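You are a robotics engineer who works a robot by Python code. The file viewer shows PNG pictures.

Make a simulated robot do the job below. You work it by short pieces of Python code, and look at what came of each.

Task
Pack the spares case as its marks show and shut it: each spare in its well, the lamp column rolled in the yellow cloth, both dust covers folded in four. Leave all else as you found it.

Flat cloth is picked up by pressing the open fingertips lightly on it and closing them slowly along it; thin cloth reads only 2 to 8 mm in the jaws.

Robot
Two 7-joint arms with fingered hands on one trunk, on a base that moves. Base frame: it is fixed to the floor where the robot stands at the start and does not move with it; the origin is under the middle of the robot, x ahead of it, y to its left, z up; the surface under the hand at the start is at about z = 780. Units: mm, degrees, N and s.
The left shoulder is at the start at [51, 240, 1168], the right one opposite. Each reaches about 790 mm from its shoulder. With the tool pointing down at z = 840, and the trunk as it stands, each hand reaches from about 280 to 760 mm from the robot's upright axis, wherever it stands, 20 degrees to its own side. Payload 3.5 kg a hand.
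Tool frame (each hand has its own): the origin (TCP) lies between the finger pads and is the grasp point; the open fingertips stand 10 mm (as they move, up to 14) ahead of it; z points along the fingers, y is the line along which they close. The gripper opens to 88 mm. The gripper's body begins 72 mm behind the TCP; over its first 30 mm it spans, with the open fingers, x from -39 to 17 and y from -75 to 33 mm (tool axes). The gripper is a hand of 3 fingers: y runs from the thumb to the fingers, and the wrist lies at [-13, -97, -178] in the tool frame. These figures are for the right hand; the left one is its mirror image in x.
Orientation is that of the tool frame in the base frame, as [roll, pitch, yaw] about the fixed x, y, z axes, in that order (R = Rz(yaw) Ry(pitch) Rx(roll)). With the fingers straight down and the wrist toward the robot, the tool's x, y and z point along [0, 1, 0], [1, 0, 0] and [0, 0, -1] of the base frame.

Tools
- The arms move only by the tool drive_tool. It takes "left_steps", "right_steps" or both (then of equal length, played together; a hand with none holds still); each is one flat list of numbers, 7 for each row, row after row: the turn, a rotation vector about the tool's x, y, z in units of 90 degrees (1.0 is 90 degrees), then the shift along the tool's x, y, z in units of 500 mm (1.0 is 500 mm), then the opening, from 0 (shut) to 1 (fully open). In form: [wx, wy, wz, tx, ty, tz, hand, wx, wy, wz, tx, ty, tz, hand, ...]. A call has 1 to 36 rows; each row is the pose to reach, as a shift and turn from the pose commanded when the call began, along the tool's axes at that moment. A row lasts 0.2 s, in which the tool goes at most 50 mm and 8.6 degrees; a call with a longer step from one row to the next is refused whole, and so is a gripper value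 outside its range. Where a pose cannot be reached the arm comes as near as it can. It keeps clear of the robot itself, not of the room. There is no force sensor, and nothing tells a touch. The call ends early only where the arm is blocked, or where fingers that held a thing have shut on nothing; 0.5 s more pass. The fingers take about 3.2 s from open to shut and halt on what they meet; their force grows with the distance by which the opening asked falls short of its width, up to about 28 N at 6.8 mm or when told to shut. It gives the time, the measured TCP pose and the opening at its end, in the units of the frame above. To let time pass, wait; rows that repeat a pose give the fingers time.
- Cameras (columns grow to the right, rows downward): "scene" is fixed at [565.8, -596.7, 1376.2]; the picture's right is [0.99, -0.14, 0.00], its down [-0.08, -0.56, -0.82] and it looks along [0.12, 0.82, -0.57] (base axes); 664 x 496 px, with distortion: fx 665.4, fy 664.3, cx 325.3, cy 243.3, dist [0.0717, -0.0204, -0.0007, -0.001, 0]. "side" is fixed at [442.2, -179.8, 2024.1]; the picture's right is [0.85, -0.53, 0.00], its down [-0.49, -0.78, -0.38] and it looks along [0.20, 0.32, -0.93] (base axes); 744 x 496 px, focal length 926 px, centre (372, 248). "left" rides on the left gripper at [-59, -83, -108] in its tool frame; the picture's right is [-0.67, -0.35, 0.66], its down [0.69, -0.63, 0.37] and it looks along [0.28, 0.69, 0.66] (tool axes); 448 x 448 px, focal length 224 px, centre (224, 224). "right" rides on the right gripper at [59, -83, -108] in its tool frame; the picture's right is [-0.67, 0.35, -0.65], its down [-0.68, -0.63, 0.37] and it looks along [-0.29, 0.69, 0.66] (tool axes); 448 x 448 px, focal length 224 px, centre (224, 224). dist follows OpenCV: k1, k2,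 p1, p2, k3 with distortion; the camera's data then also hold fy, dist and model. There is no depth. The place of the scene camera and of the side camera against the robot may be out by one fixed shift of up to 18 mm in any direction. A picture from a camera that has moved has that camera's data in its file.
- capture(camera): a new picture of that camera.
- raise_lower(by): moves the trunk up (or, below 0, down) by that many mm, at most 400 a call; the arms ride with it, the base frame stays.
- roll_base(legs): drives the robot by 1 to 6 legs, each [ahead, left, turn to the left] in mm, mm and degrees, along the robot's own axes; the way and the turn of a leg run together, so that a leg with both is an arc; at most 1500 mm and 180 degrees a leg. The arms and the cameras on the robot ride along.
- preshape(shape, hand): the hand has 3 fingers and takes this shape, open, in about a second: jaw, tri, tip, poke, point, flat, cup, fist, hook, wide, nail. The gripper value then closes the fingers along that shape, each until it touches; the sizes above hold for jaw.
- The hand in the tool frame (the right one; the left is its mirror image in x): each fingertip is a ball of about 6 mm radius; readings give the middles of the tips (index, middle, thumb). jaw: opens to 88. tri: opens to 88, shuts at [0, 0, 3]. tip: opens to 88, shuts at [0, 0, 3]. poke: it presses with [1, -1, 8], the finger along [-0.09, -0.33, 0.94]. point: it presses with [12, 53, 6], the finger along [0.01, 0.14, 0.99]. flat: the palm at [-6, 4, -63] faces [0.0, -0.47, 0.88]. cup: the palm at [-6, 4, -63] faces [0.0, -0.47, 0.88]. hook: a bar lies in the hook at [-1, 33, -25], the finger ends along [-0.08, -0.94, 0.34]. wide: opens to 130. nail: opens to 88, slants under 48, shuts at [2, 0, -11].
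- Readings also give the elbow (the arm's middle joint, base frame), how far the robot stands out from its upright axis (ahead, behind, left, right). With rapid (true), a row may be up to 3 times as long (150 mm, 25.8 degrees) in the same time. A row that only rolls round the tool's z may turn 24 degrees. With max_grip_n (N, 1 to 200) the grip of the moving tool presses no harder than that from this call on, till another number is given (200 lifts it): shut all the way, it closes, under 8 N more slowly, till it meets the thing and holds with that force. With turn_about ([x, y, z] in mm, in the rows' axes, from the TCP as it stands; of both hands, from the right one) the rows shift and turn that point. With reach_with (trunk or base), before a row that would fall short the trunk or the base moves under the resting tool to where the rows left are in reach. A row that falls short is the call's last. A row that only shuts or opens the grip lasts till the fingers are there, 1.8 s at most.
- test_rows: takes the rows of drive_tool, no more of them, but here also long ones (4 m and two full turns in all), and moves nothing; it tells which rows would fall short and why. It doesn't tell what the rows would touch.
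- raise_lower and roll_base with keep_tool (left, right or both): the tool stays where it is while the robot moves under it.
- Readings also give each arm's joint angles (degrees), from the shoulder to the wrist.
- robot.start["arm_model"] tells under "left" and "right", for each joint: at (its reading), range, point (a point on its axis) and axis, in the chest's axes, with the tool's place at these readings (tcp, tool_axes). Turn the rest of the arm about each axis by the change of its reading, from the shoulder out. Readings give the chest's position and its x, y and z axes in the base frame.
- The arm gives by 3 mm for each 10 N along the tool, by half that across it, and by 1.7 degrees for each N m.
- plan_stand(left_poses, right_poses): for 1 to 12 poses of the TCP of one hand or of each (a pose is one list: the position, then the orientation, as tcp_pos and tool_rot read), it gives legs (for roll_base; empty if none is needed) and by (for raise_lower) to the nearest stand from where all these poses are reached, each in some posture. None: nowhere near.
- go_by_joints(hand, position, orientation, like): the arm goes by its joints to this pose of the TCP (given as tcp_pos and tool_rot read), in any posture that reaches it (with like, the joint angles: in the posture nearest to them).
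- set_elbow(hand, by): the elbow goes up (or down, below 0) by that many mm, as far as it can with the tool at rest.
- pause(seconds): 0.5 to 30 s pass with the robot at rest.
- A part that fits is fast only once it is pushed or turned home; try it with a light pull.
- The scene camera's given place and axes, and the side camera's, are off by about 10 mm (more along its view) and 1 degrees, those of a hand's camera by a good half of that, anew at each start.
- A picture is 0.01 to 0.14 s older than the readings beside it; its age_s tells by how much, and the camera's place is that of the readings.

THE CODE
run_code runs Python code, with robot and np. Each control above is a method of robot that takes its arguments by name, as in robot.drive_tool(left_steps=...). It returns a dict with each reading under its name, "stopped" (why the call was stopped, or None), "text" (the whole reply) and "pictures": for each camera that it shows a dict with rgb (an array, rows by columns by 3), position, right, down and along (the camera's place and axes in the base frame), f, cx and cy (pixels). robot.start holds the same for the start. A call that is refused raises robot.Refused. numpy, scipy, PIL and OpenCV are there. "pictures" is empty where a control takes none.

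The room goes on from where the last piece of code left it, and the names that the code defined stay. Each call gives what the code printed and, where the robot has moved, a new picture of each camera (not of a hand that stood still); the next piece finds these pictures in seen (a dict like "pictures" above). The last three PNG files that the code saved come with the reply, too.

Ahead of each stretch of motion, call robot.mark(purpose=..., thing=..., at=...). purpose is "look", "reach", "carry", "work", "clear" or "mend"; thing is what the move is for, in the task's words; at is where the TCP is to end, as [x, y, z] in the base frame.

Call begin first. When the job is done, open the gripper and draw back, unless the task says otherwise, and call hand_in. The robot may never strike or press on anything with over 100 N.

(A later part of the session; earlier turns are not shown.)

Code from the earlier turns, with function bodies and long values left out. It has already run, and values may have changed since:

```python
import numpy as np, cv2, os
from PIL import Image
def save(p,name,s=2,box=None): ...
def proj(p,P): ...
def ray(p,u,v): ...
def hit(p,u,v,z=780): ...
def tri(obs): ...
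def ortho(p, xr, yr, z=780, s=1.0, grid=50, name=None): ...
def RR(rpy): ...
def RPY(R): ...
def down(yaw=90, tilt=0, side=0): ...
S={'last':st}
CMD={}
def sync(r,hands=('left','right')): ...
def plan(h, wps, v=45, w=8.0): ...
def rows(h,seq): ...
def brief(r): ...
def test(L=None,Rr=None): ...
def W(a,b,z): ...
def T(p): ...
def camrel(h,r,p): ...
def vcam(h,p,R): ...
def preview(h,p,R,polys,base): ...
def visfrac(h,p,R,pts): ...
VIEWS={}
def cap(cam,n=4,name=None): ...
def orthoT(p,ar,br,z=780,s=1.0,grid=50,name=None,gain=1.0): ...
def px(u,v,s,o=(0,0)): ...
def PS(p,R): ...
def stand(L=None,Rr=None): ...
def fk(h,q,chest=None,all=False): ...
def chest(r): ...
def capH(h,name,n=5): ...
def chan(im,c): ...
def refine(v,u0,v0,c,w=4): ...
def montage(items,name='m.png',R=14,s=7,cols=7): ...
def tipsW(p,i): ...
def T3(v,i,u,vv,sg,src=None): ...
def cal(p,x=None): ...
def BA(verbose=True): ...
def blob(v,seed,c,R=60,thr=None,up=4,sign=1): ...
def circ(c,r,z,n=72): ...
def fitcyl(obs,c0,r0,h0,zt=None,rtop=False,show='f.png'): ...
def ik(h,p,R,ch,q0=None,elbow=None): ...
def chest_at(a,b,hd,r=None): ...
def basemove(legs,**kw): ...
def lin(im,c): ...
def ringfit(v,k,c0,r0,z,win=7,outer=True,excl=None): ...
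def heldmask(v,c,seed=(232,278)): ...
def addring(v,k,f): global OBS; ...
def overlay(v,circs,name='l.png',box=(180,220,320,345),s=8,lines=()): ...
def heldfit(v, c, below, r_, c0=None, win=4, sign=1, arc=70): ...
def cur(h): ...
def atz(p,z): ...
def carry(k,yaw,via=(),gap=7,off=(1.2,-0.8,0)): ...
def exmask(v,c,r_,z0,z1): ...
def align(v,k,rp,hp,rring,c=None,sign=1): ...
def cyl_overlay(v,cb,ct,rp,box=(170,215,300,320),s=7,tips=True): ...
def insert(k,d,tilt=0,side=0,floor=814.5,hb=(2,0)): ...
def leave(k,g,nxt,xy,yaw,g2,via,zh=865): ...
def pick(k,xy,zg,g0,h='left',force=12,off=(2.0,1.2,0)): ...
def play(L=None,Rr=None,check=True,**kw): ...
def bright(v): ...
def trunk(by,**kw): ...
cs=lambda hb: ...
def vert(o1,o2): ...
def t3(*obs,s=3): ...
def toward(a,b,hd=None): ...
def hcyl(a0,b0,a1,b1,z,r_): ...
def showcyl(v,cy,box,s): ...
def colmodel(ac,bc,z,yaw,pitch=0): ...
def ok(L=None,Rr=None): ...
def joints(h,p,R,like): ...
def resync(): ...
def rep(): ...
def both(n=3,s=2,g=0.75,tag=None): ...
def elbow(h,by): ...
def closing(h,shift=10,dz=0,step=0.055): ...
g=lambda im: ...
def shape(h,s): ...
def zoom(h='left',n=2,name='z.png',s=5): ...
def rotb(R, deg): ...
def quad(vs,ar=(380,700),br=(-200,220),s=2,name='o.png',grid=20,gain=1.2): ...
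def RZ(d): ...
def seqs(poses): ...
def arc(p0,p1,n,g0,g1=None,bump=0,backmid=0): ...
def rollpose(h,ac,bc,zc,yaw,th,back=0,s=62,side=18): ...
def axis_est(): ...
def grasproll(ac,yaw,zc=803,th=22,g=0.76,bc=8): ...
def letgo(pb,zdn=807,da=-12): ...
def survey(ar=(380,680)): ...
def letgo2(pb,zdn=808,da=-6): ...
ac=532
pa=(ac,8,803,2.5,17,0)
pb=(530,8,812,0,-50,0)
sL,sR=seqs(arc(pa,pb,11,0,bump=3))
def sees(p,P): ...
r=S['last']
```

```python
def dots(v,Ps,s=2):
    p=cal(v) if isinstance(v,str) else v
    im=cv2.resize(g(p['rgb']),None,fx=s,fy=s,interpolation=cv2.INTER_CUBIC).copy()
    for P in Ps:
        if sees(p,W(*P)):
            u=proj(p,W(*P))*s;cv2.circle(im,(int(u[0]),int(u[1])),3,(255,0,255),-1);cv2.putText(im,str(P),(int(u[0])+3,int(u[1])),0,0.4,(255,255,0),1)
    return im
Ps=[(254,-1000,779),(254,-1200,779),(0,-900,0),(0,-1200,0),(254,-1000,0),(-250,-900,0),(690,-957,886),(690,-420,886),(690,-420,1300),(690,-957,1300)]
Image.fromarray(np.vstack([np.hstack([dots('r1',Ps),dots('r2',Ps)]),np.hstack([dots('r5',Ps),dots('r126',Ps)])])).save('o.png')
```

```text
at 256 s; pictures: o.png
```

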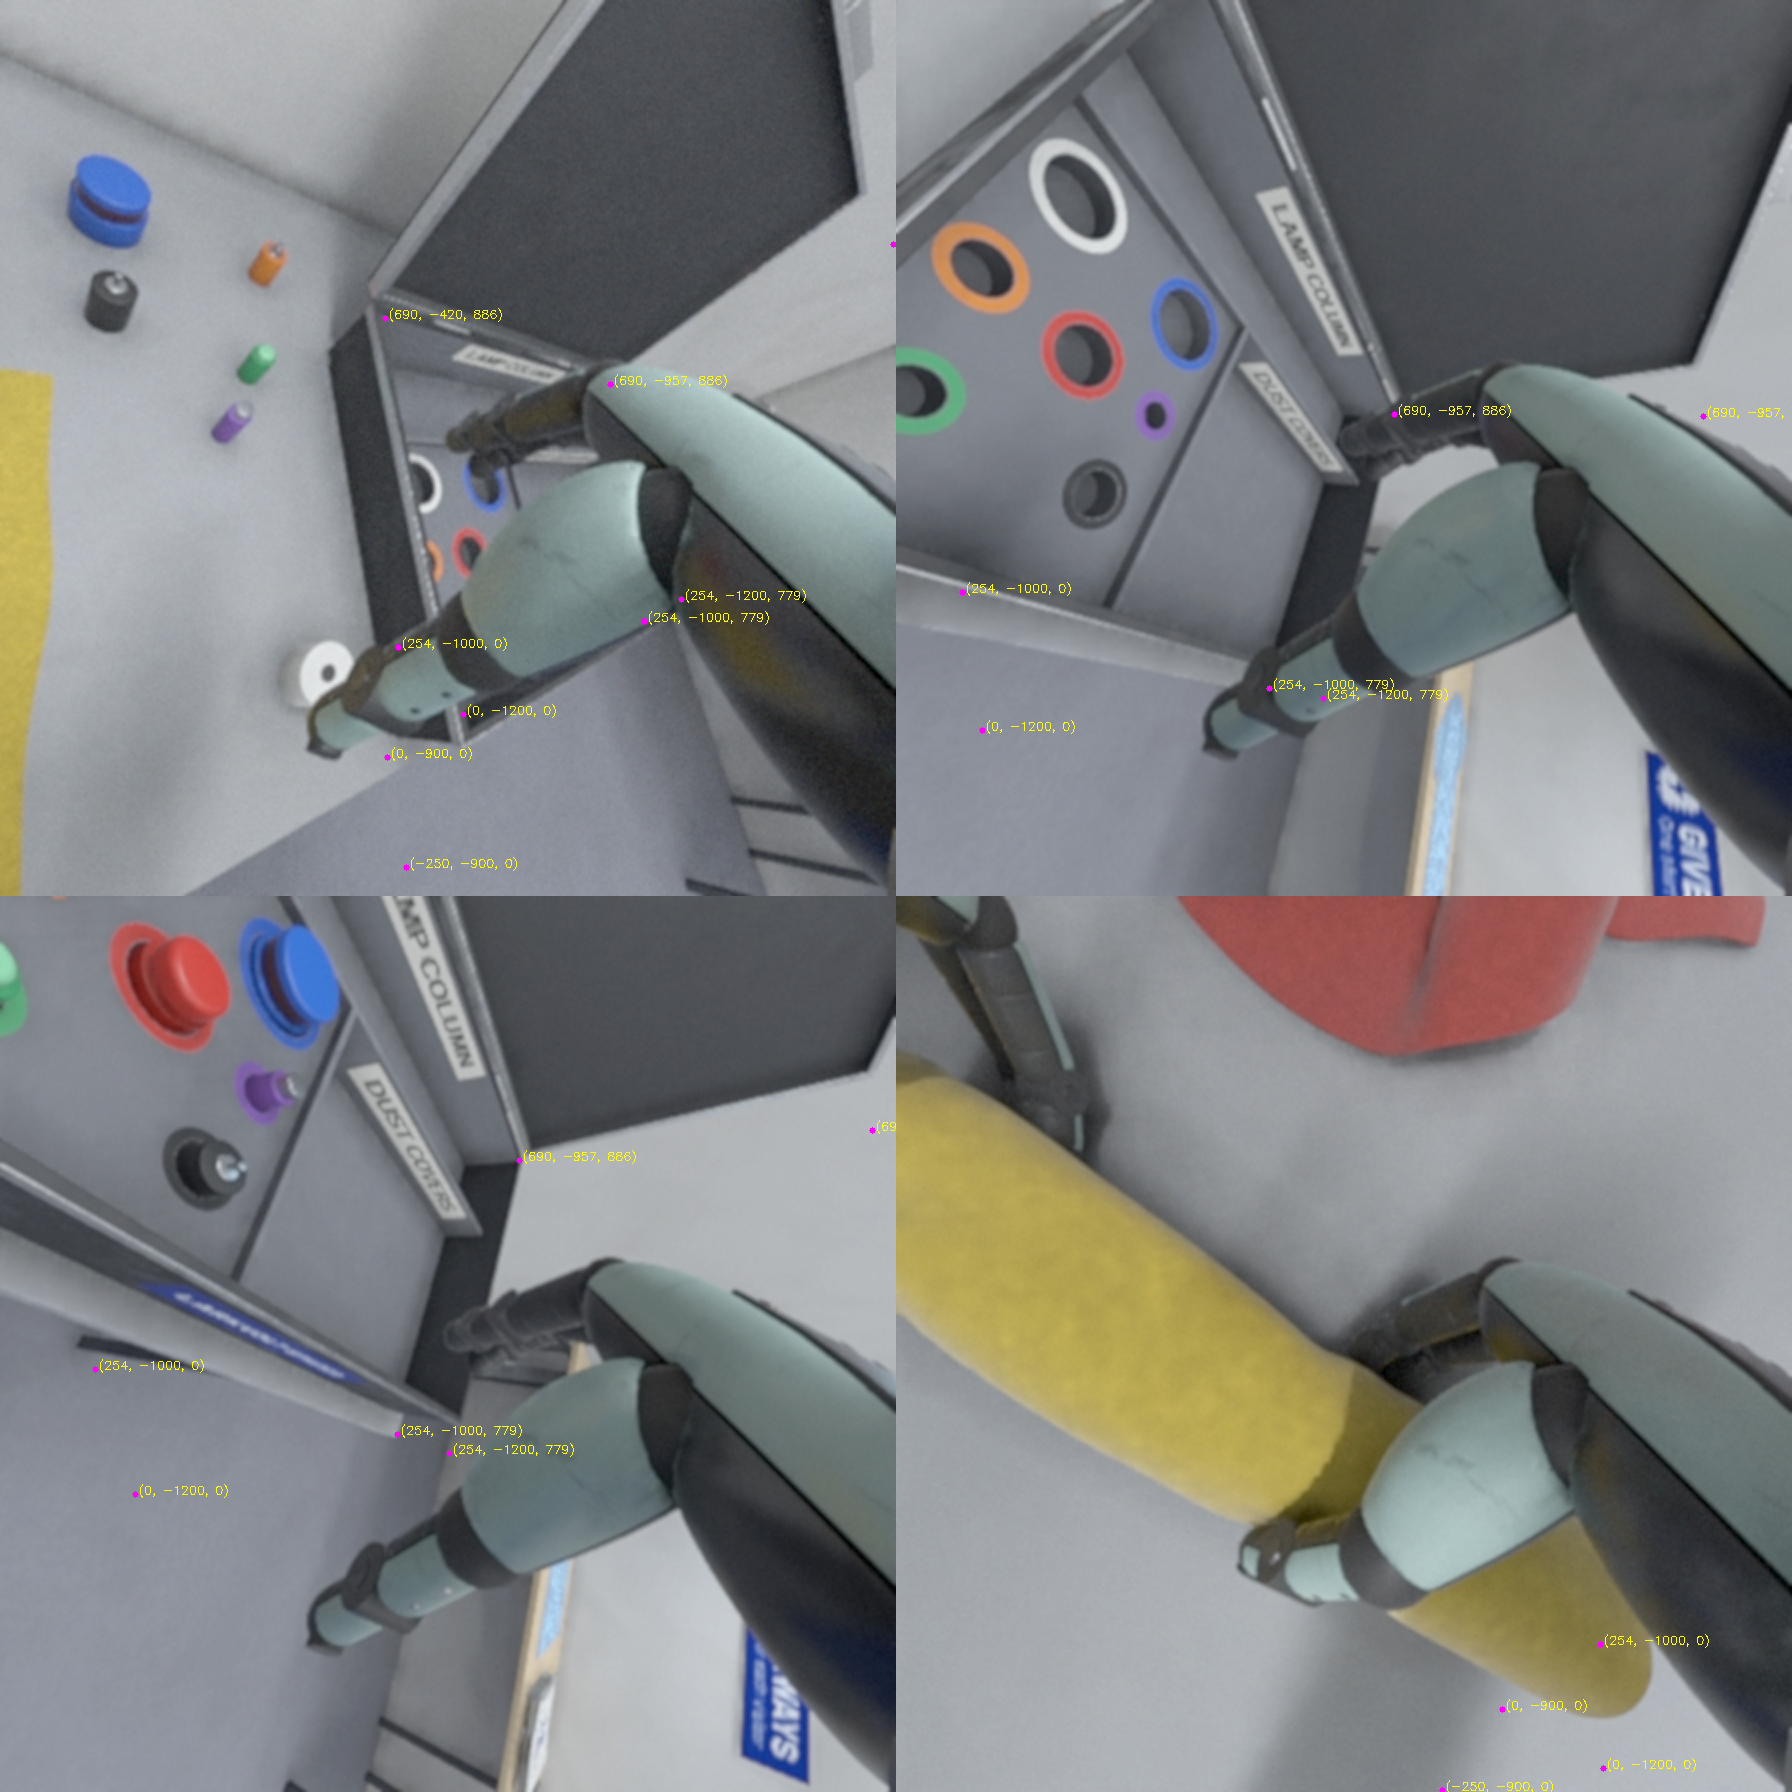

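```python
def seqs2(poses,side=10,s=62):
    return [plan(h,[(*rollpose(h,*p[:6],s=s,side=side),p[6])+tuple(p[7:]) for p in poses]) for h in('left','right')]
robot.mark(purpose='reach',thing='lamp column in yellow cloth',at=W(540,70,800).round().tolist())
resync()
pa=(539,8,800,-3,7,0)
sL,sR=seqs2([(539,8,800,-3,4,26,1.0,16),(*pa,1.0,9)])
sR=[(p,R,min(g_,0.88)) for p,R,g_ in sR]
play(L=sL,Rr=sR,quiet=True)
r=play(L=plan('left',[(None,None,0)]*2),Rr=plan('right',[(None,None,0)]*2),max_grip_n=16,quiet=True)
print('w',r['left_grip_width'],r['right_grip_width'],'mid',axis_est().round(1).tolist())
both(2)
```

```text
OFF right [ 1.5  0.5 -0.2] 2.3
OFF right [ 2.1  0.2 -0.7] 2.3
w 38.6 37.2 mid [[538.5, 70.2, 798.0], [529.3, -52.7, 797.1]]
views 128
at 261 s; pictures: scene, right, left, side, lr.png
```

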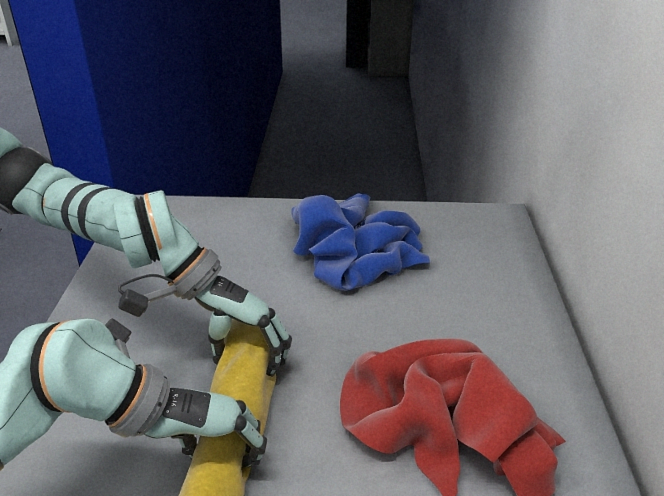

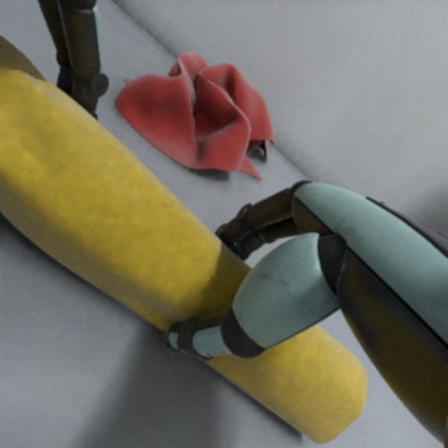

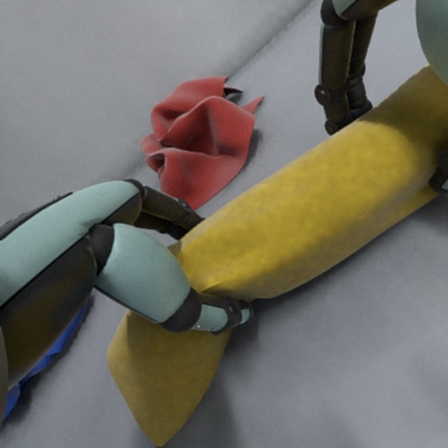

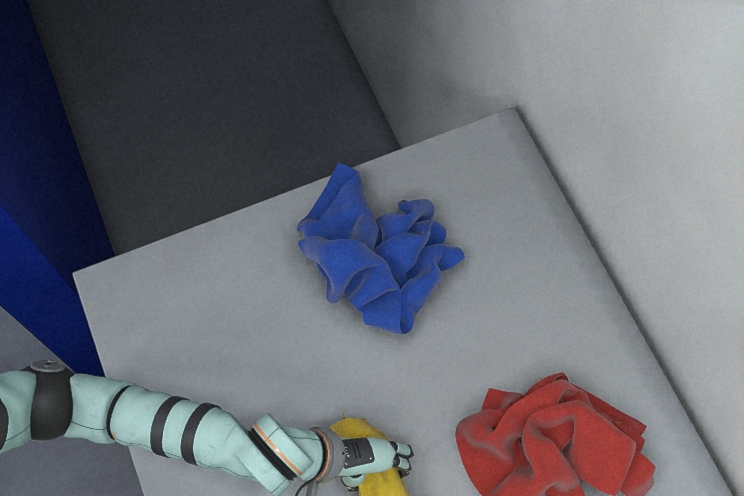

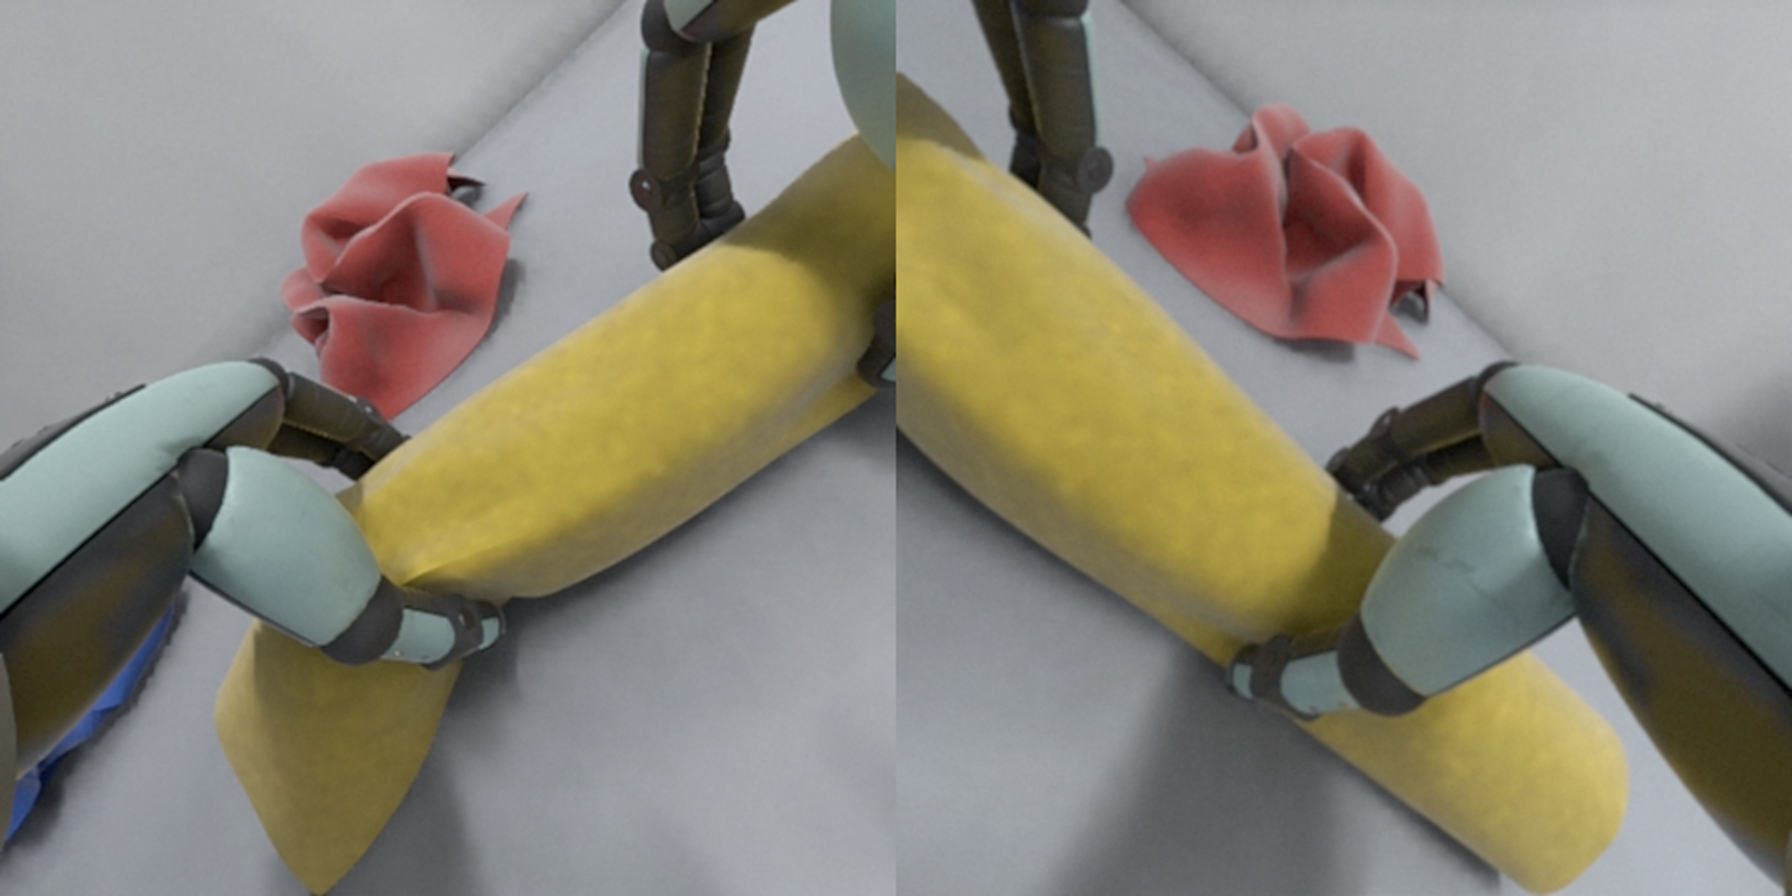

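```python
print(S['last']['right_joint angles'],S['last']['left_joint angles'],[ (j['range']) for j in robot.start['arm_model']['right']['joints']] if 'joints' in robot.start['arm_model']['right'] else robot.start['arm_model']['right'].keys())
robot.mark(purpose='carry',thing='lamp column in yellow cloth',at=W(628,-660,812).round().tolist())
sL,sR=seqs2([(539,8,815,-3,7,0,0,8),(545,0,870,-2.5,6,0,0,20),(560,-15,965,-1.5,4,0,0,32)])
r=play(L=sL,Rr=sR)
print(axis_est().round(1).tolist(),T(np.array(r['left_elbow'])).round(),T(np.array(r['right_elbow'])).round())
both(2)
```

```text
[41.2, 19.0, -44.5, 88.5, 24.5, -76.7, 85.4] [34.0, 19.9, -30.6, 91.3, 31.4, -73.8, 63.5] dict_keys(['at', 'range', 'point', 'axis', 'slides', 'tcp', 'tool_axes'])
OFF right [-3.9  0.7  0.1] 2.4
t=263.9 stop=None
 left: [563.9, -47.9, 967.0] [176.2, 9.9, 78.3] w=38.4 el=[310.0, 201.0, 978.0] q=[50.7, 14.8, -19.5, 97.1, 52.1, -110.6, 75.0]
 right: [536.0, -167.1, 967.4] [173.5, -10.1, 80.1] w=37.0 el=[220.0, -354.0, 994.0] q=[53.0, 21.7, -29.6, 100.2, 53.0, -106.7, 85.5]
 base=[-23.6, -13.7, -9.9] chest=[-12.8, -13.2, 1171.6] trunk=[-248.0, 207.0]
[[557.8, 47.5, 963.8], [546.6, -75.9, 962.5]] [273. 249. 978.] [ 275. -313.  994.]
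views 129
at 264 s; pictures: scene, right, left, side, lr.png
```

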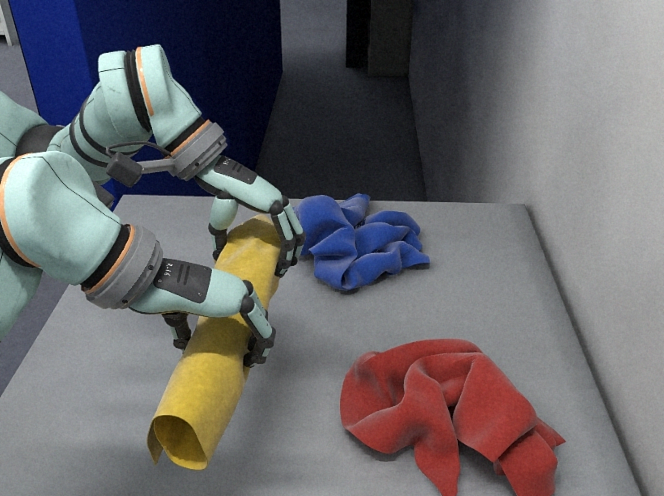

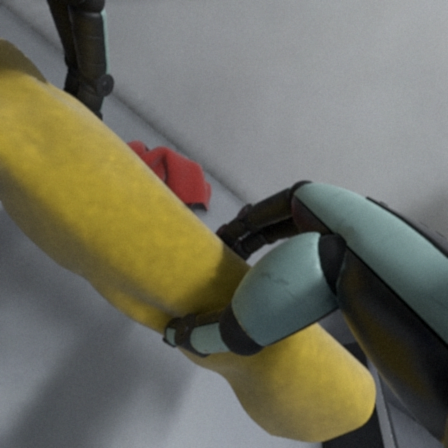

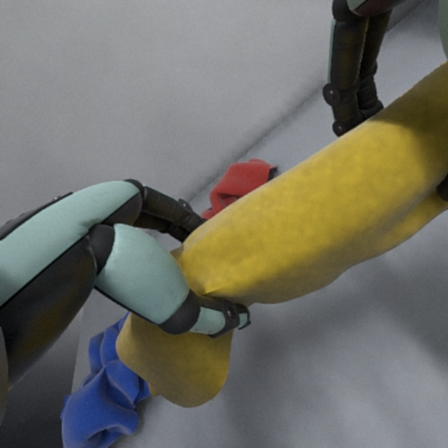

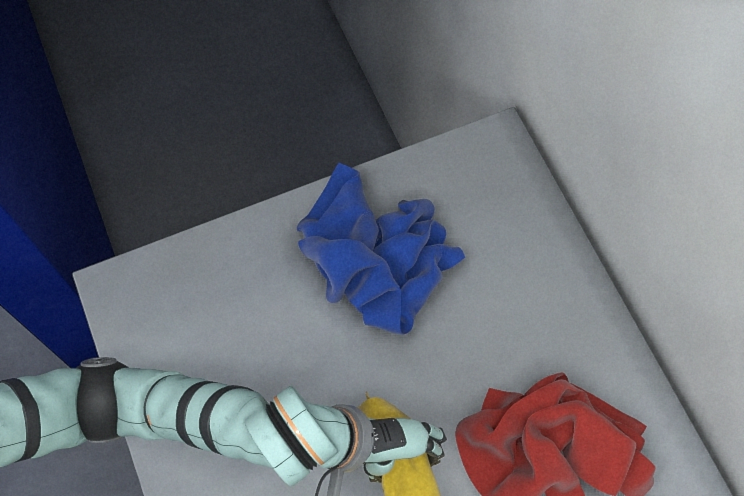

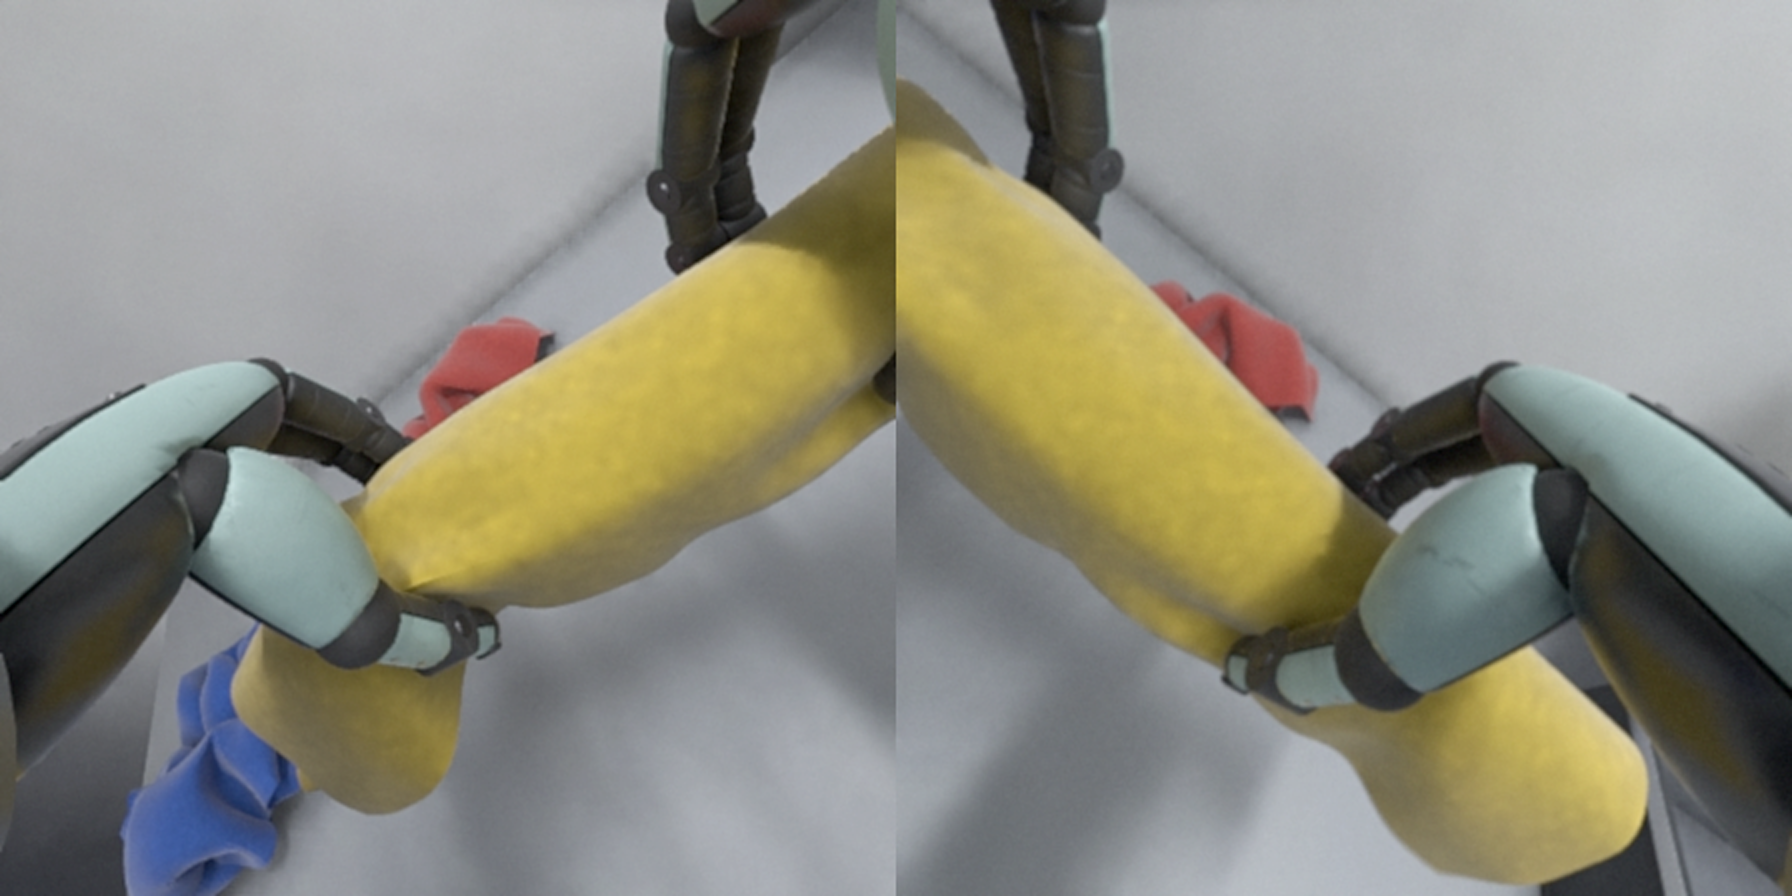

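```python
print(robot.start['arm_model']['right']['range'])
keep={h:CMD[h][2] for h in CMD}
r=basemove(toward(-15,-690))
for h in keep: CMD[h][2]=0
print(axis_est().round(1).tolist(),T(np.array(r['left_elbow'])).round(),T(np.array(r['right_elbow'])).round(),T(np.array(r['robot x, y, heading'][:2]+[0])))
k=both(3)
quad(((f'l{k}',886),(f'r{k}',886),(f'l{k}',850),(f'r{k}',850)),ar=(500,800),br=(-1000,-400),s=1.5,gain=1.6)
```

```text
[[-66.0, 170.0], [-23.0, 147.0], [-147.0, 147.0], [2.0, 144.0], [-164.0, 164.0], [-164.0, 164.0], [-172.0, 172.0]]
t=268.4 stop=None
 left: [452.5, -714.6, 966.6] [176.3, 9.9, 77.3] w=38.1 el=[203.0, -461.0, 977.0] q=[50.6, 14.8, -19.5, 97.2, 52.1, -110.5, 75.0]
 right: [422.9, -833.5, 967.5] [173.5, -10.1, 79.1] w=37.0 el=[104.0, -1014.0, 994.0] q=[53.0, 21.7, -29.6, 100.2, 53.0, -106.6, 85.6]
 base=[-135.2, -670.4, -11.4] chest=[-123.3, -670.6, 1171.6] trunk=[-248.0, 207.0]
[[558.0, -628.4, 963.4], [545.1, -751.7, 962.6]] [ 276. -421.  977.] [ 270. -983.  994.] [ -22.7  -683.52    0.  ]
views 130
at 269 s; pictures: scene, right, left, side, lr.png, o.png
```

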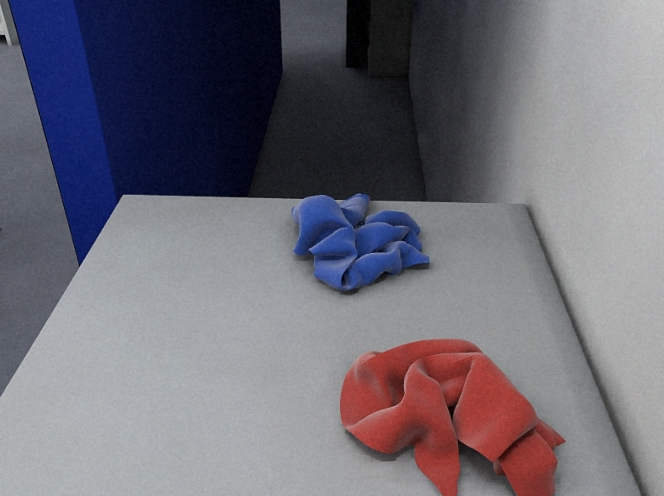

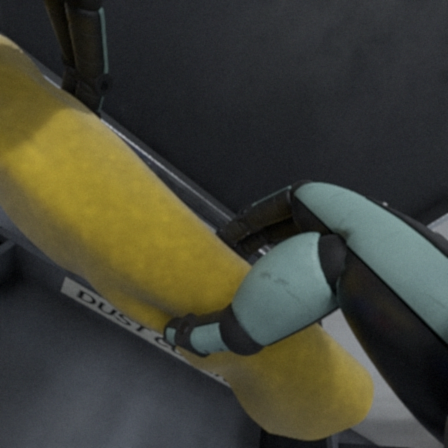

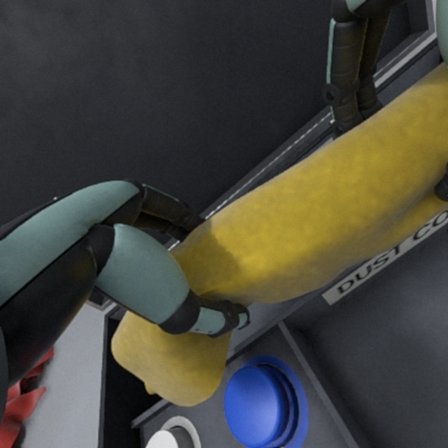

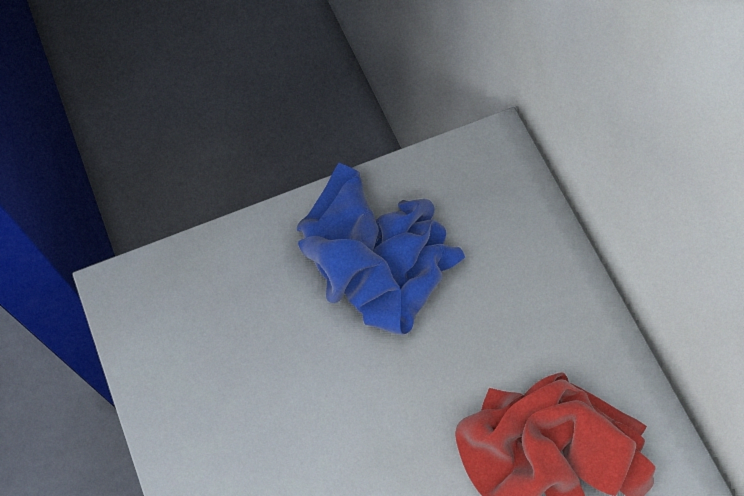

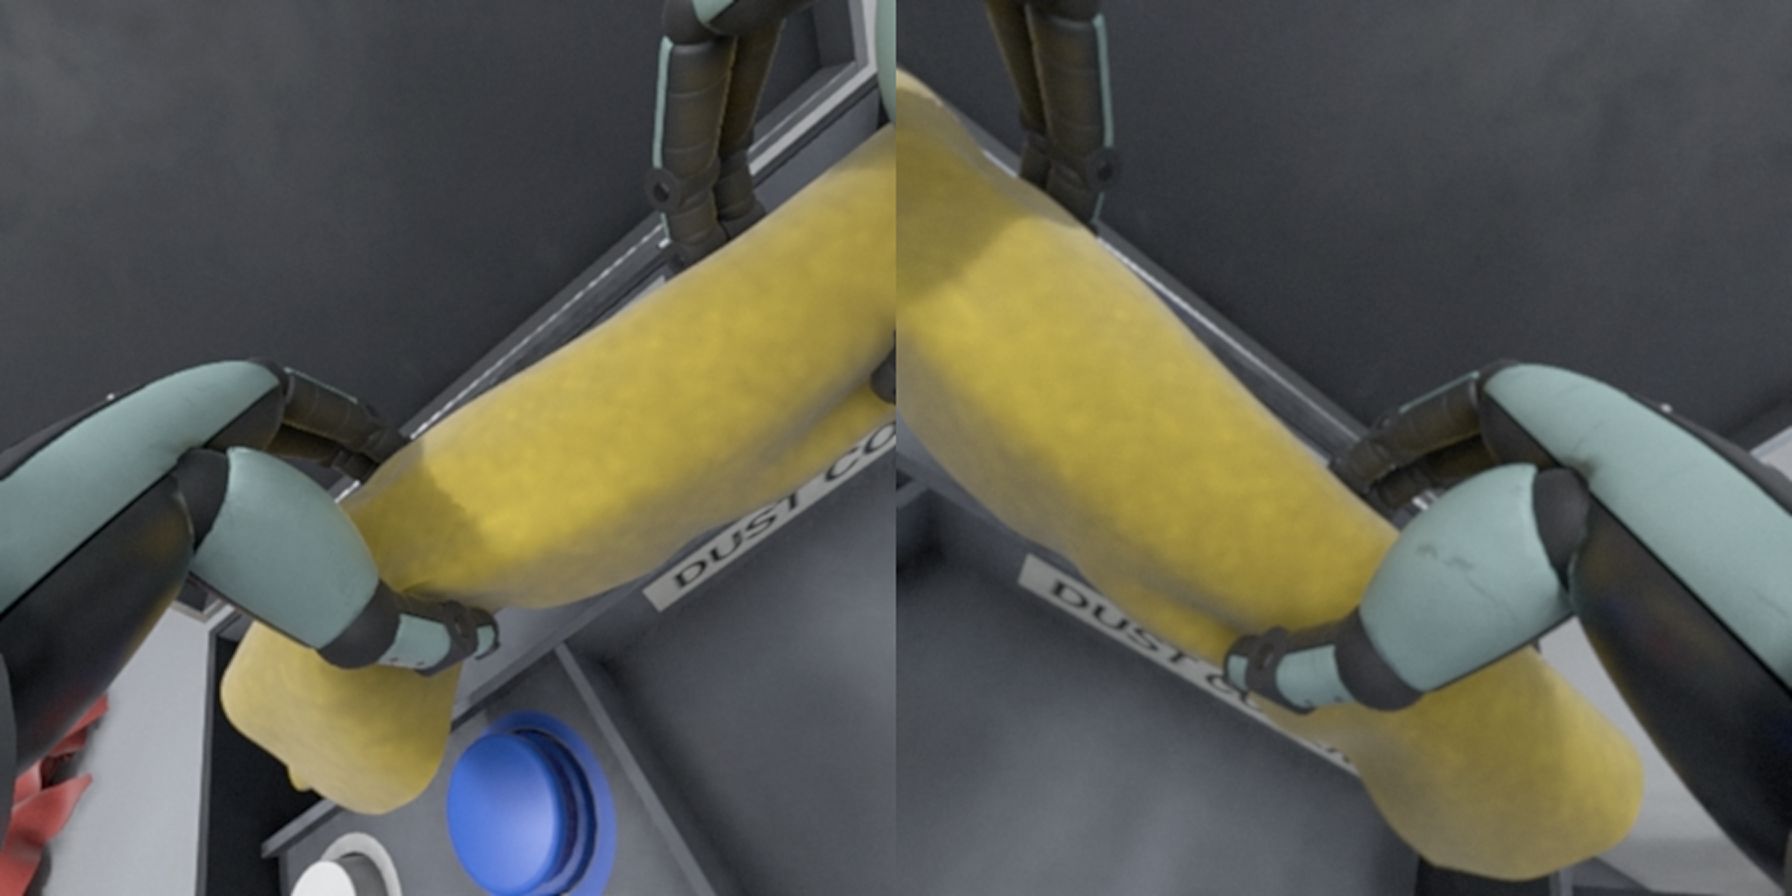

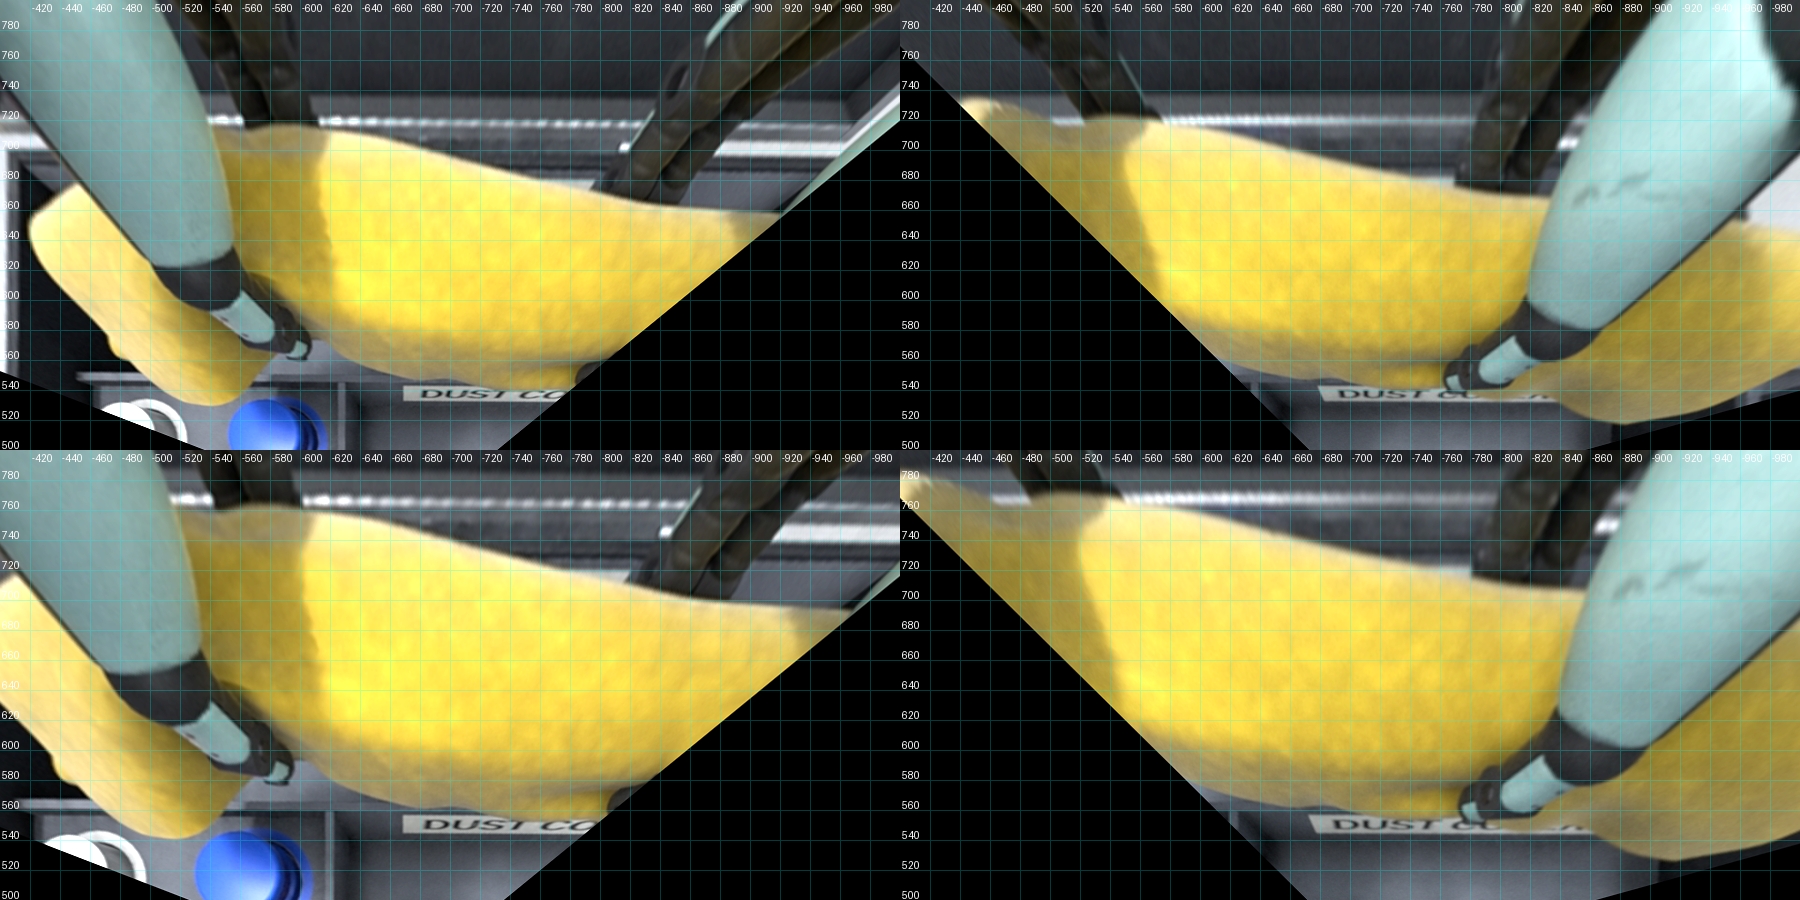

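```python
ch=chest(S['last'])
def armpts(h,p,R,ch=None,q0=None):
    q,e,pts=ik(h,p,R,chest(S['last']) if ch is None else ch,q0)
    return q.round(),round(e,1),'sh',T(pts[1]).round().tolist(),'el',T(pts[3]).round().tolist(),'wr',T(pts[5]).round().tolist()
for h in('left','right'):
    print(h,armpts(h,*cur(h)[:2]) )
    for P in ((640,-695,900,1,8),(630,-695,809,1,3)):
        print(h,armpts(h,*rollpose(h,*P,side=10)))
sL,sR=seqs2([(600,-693,950,1,6,0,0,30),(640,-695,900,1.5,8,0,0,30),(630,-695,809,1.5,3,0,0,15)]);print(ok(L=sL,Rr=sR))
```

```text
Traceback (most recent call last):
  File "code100", line 6, in <module>
    print(h,armpts(h,*cur(h)[:2]) )
            ~~~~~~^^^^^^^^^^^^^^^
  File "code100", line 3, in armpts
    q,e,pts=ik(h,p,R,chest(S['last']) if ch is None else ch,q0)
            ~~^^^^^^^^^^^^^^^^^^^^^^^^^^^^^^^^^^^^^^^^^^^^^^^^^
  File "code17", line 19, in ik
    s=least_squares(res,q0,bounds=(lo+3,hi-3));return s.x,np.linalg.norm(s.fun[:6]),fk(h,s.x,ch,True)[2]
  File "code17", line 18, in res
    return np.r_[a-p,300*Rot.from_matrix(R.T@b).as_rotvec(),0.003*(q-q0)]
                                         ~~~^~
ValueError: matmul: Input operand 0 does not have enough dimensions (has 0, gufunc core with signature (n?,k),(k,m?)->(n?,m?) requires 1)
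at 269 s; pictures: none, as the robot has not moved
```

```python
for h in('left','right'):
    print(h,armpts(h,CMD[h][0],CMD[h][1]) )
    for P in ((640,-695,900,1,8),(630,-695,809,1,3)):
        print(h,armpts(h,*rollpose(h,*P,side=10)))
sL,sR=seqs2([(600,-693,950,1,6,0,0,30),(640,-695,900,1.5,8,0,0,30),(630,-695,809,1.5,3,0,0,15)]);print(ok(L=sL,Rr=sR))
```

```text
left (array([  51.,   15.,  -20.,   97.,   52., -110.,   75.]), np.float64(0.0), 'sh', [49.0, -445.0, 1174.0], 'el', [278.0, -422.0, 977.0], 'wr', [459.0, -582.0, 1133.0])
left (array([ 55.,  15., -27.,  73.,  37., -80.,  66.]), np.float64(0.0), 'sh', [50.0, -446.0, 1175.0], 'el', [292.0, -430.0, 994.0], 'wr', [520.0, -592.0, 1060.0])
left (array([ 53.,  13., -30.,  61.,  34., -68.,  63.]), np.float64(0.0), 'sh', [49.0, -445.0, 1174.0], 'el', [281.0, -439.0, 980.0], 'wr', [524.0, -592.0, 979.0])
right (array([  53.,   22.,  -30.,   99.,   53., -106.,   85.]), np.float64(0.0), 'sh', [37.0, -921.0, 1174.0], 'el', [272.0, -984.0, 994.0], 'wr', [437.0, -791.0, 1128.0])
right (array([ 59.,  20., -35.,  71.,  44., -73.,  65.]), np.float64(0.0), 'sh', [38.0, -921.0, 1175.0], 'el', [292.0, -966.0, 1016.0], 'wr', [523.0, -802.0, 1060.0])
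right (array([ 57.,  16., -39.,  58.,  42., -62.,  60.]), np.float64(0.0), 'sh', [38.0, -921.0, 1175.0], 'el', [282.0, -949.0, 999.0], 'wr', [528.0, -802.0, 979.0])
True
at 272 s; pictures: scene, side
```

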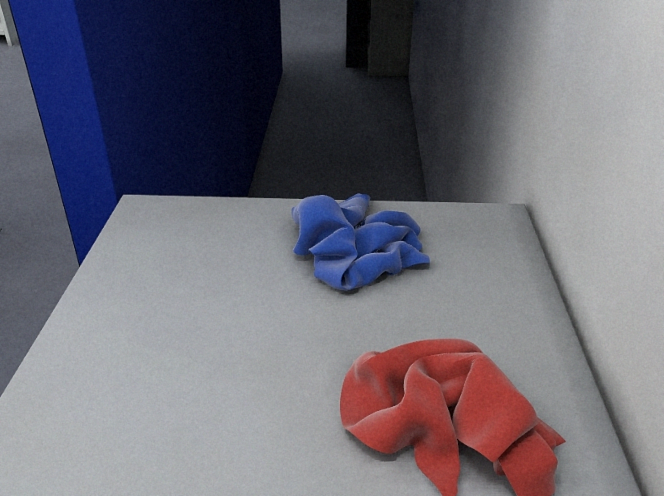

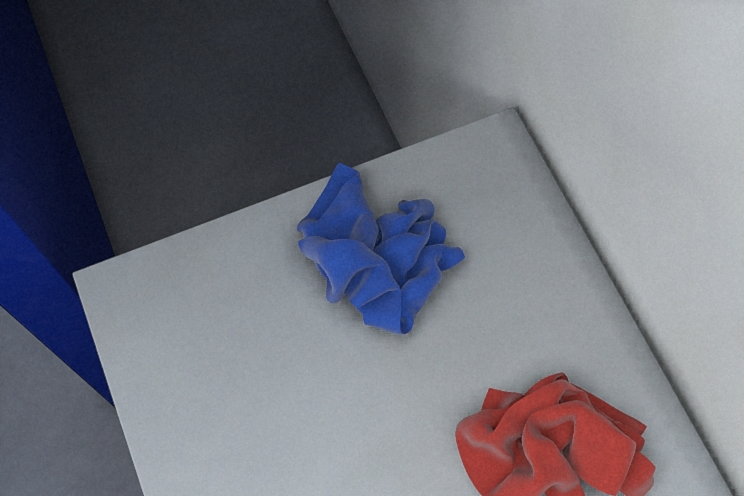

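```python
sL,sR=seqs2([(605,-693,952,0,6,0,0,30),(640,-695,925,1,8,0,0,26),(644,-695,880,1.5,8,0,0,18)])
r=play(L=sL,Rr=sR)
print(axis_est().round(1).tolist(),T(np.array(r['left_elbow'])).round(),T(np.array(r['right_elbow'])).round())
for h in('left','right'):
    print(T(np.array(r[h+'_tcp_pos'])+np.array(r[h+'_fingertips'])@RR(r[h+'_tool_rot']).T).round(1).tolist())
k=both(3)
```

```text
t=277.9 stop=None
 left: [530.4, -730.3, 882.4] [171.4, 10.1, 80.4] w=37.8 el=[210.0, -473.0, 987.0] q=[53.6, 14.2, -26.5, 71.7, 33.4, -76.0, 65.4]
 right: [514.0, -852.1, 882.7] [171.9, -9.8, 83.4] w=36.7 el=[123.9, -993.0, 1011.0] q=[58.2, 18.7, -34.2, 67.8, 41.7, -69.7, 61.8]
 base=[-135.2, -670.3, -11.4] chest=[-122.9, -669.7, 1171.6] trunk=[-248.0, 207.0]
[[637.8, -631.4, 878.7], [638.3, -756.1, 877.8]] [ 285. -432.  987.] [ 286. -959. 1011.]
[[664.0, -637.2, 884.0], [665.0, -624.1, 880.5], [611.1, -632.2, 875.2]]
[[666.5, -749.2, 882.1], [664.9, -764.8, 878.7], [611.0, -755.2, 875.1]]
views 131
at 278 s; pictures: scene, right, left, side, lr.png
```

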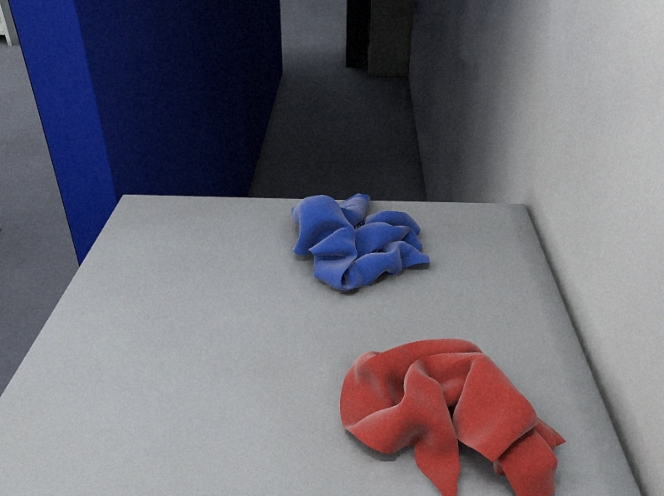

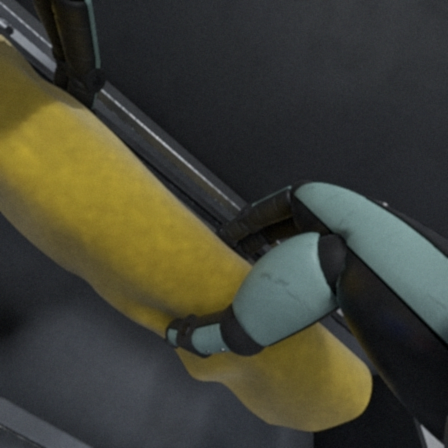

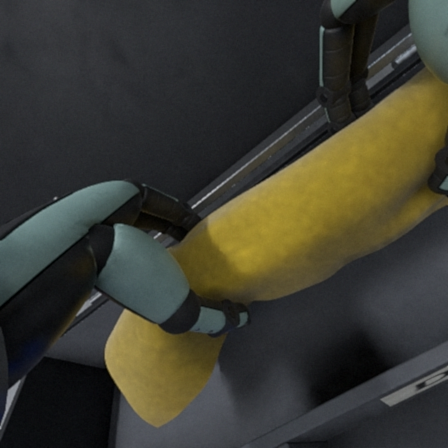

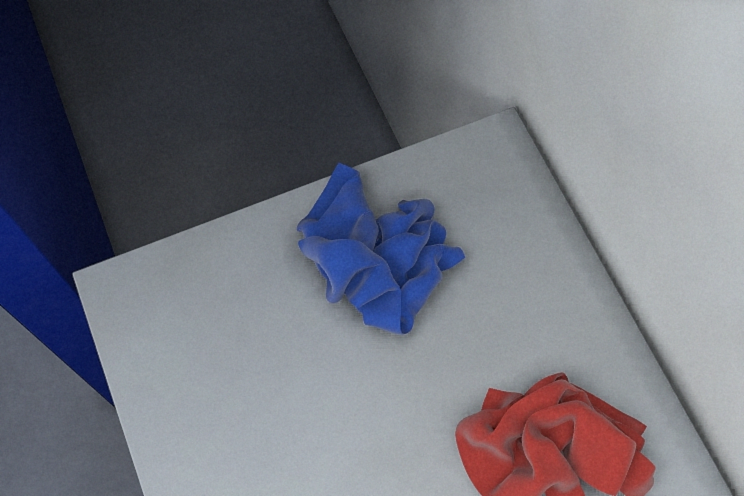

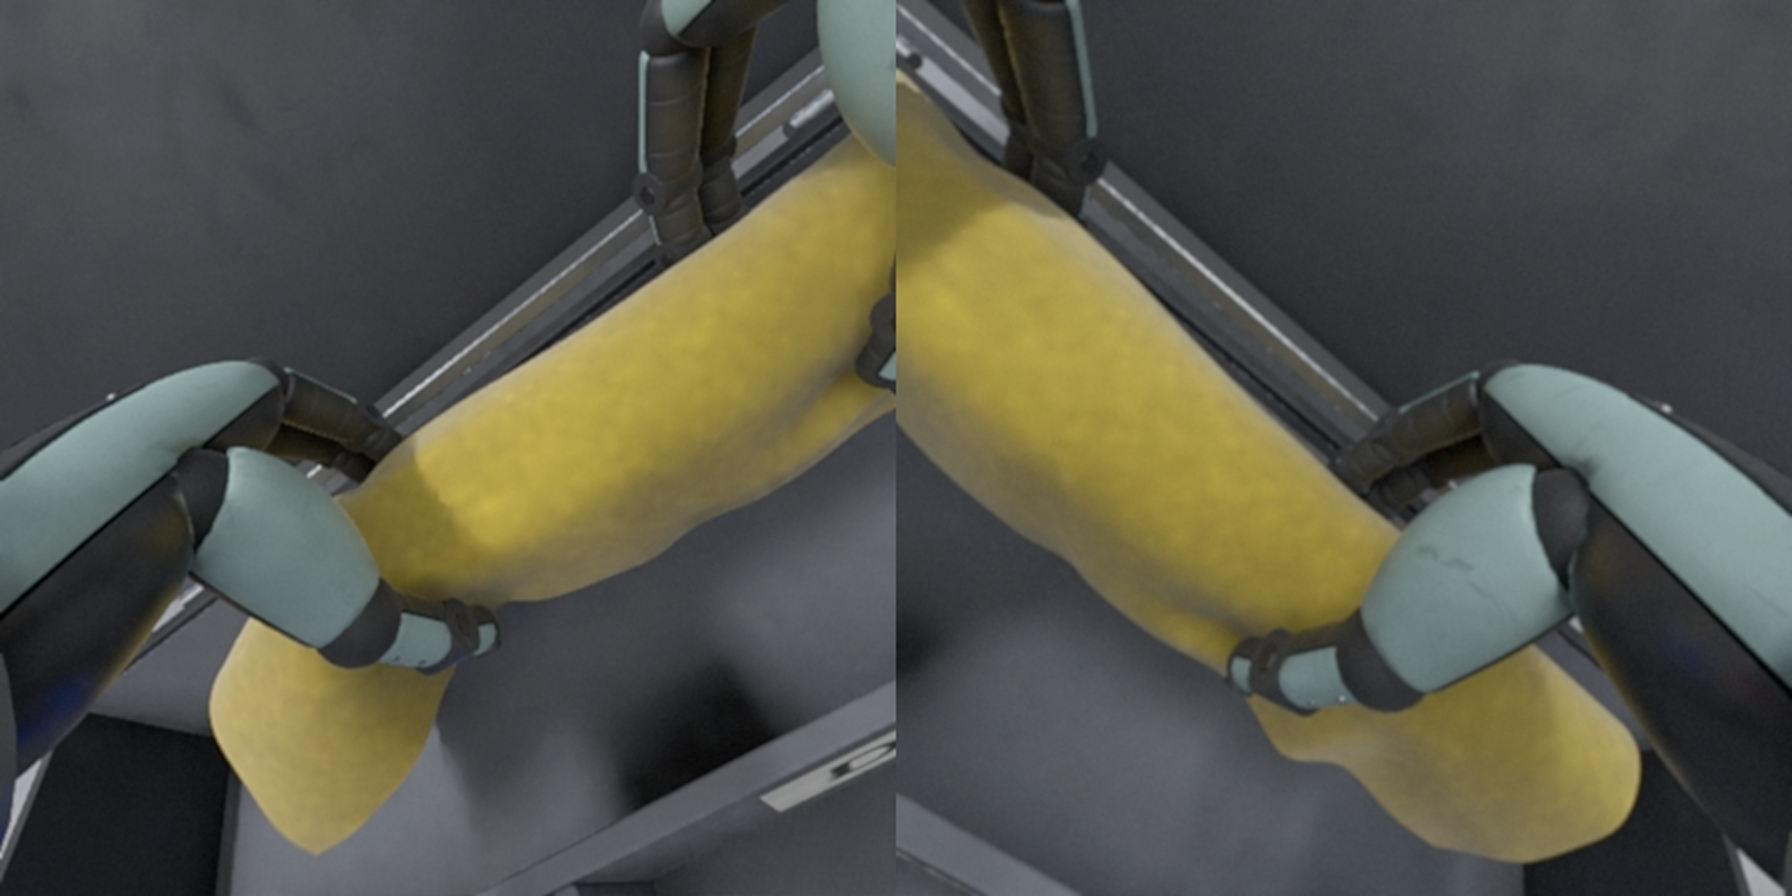

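```python
sL,sR=seqs2([(650,-695,850,1.2,7,0,0,15),(648,-695,830,1.2,6,0,0,10),(637,-695,816,1.2,3,0,0,6),(636,-695,809.5,1.2,2,0,0,4)])
r=play(L=sL,Rr=sR)
print(axis_est().round(1).tolist(),T(np.array(r['left_elbow'])).round(),T(np.array(r['right_elbow'])).round())
k=both(3)
```

```text
t=284.6 stop=None
 left: [523.2, -729.4, 812.1] [177.6, 10.1, 81.1] w=37.0 el=[204.0, -484.0, 982.0] q=[53.1, 11.7, -28.2, 60.1, 33.6, -68.2, 61.1]
 right: [506.0, -851.0, 812.4] [178.1, -10.2, 81.9] w=36.7 el=[124.0, -975.0, 1002.0] q=[57.5, 15.0, -35.8, 55.8, 42.2, -62.5, 56.7]
 base=[-135.2, -670.3, -11.4] chest=[-122.9, -669.7, 1171.6] trunk=[-248.0, 207.0]
[[630.2, -631.7, 809.1], [629.7, -756.9, 808.1]] [ 281. -444.  982.] [ 283. -941. 1002.]
views 132
at 285 s; pictures: scene, right, left, side, lr.png
```

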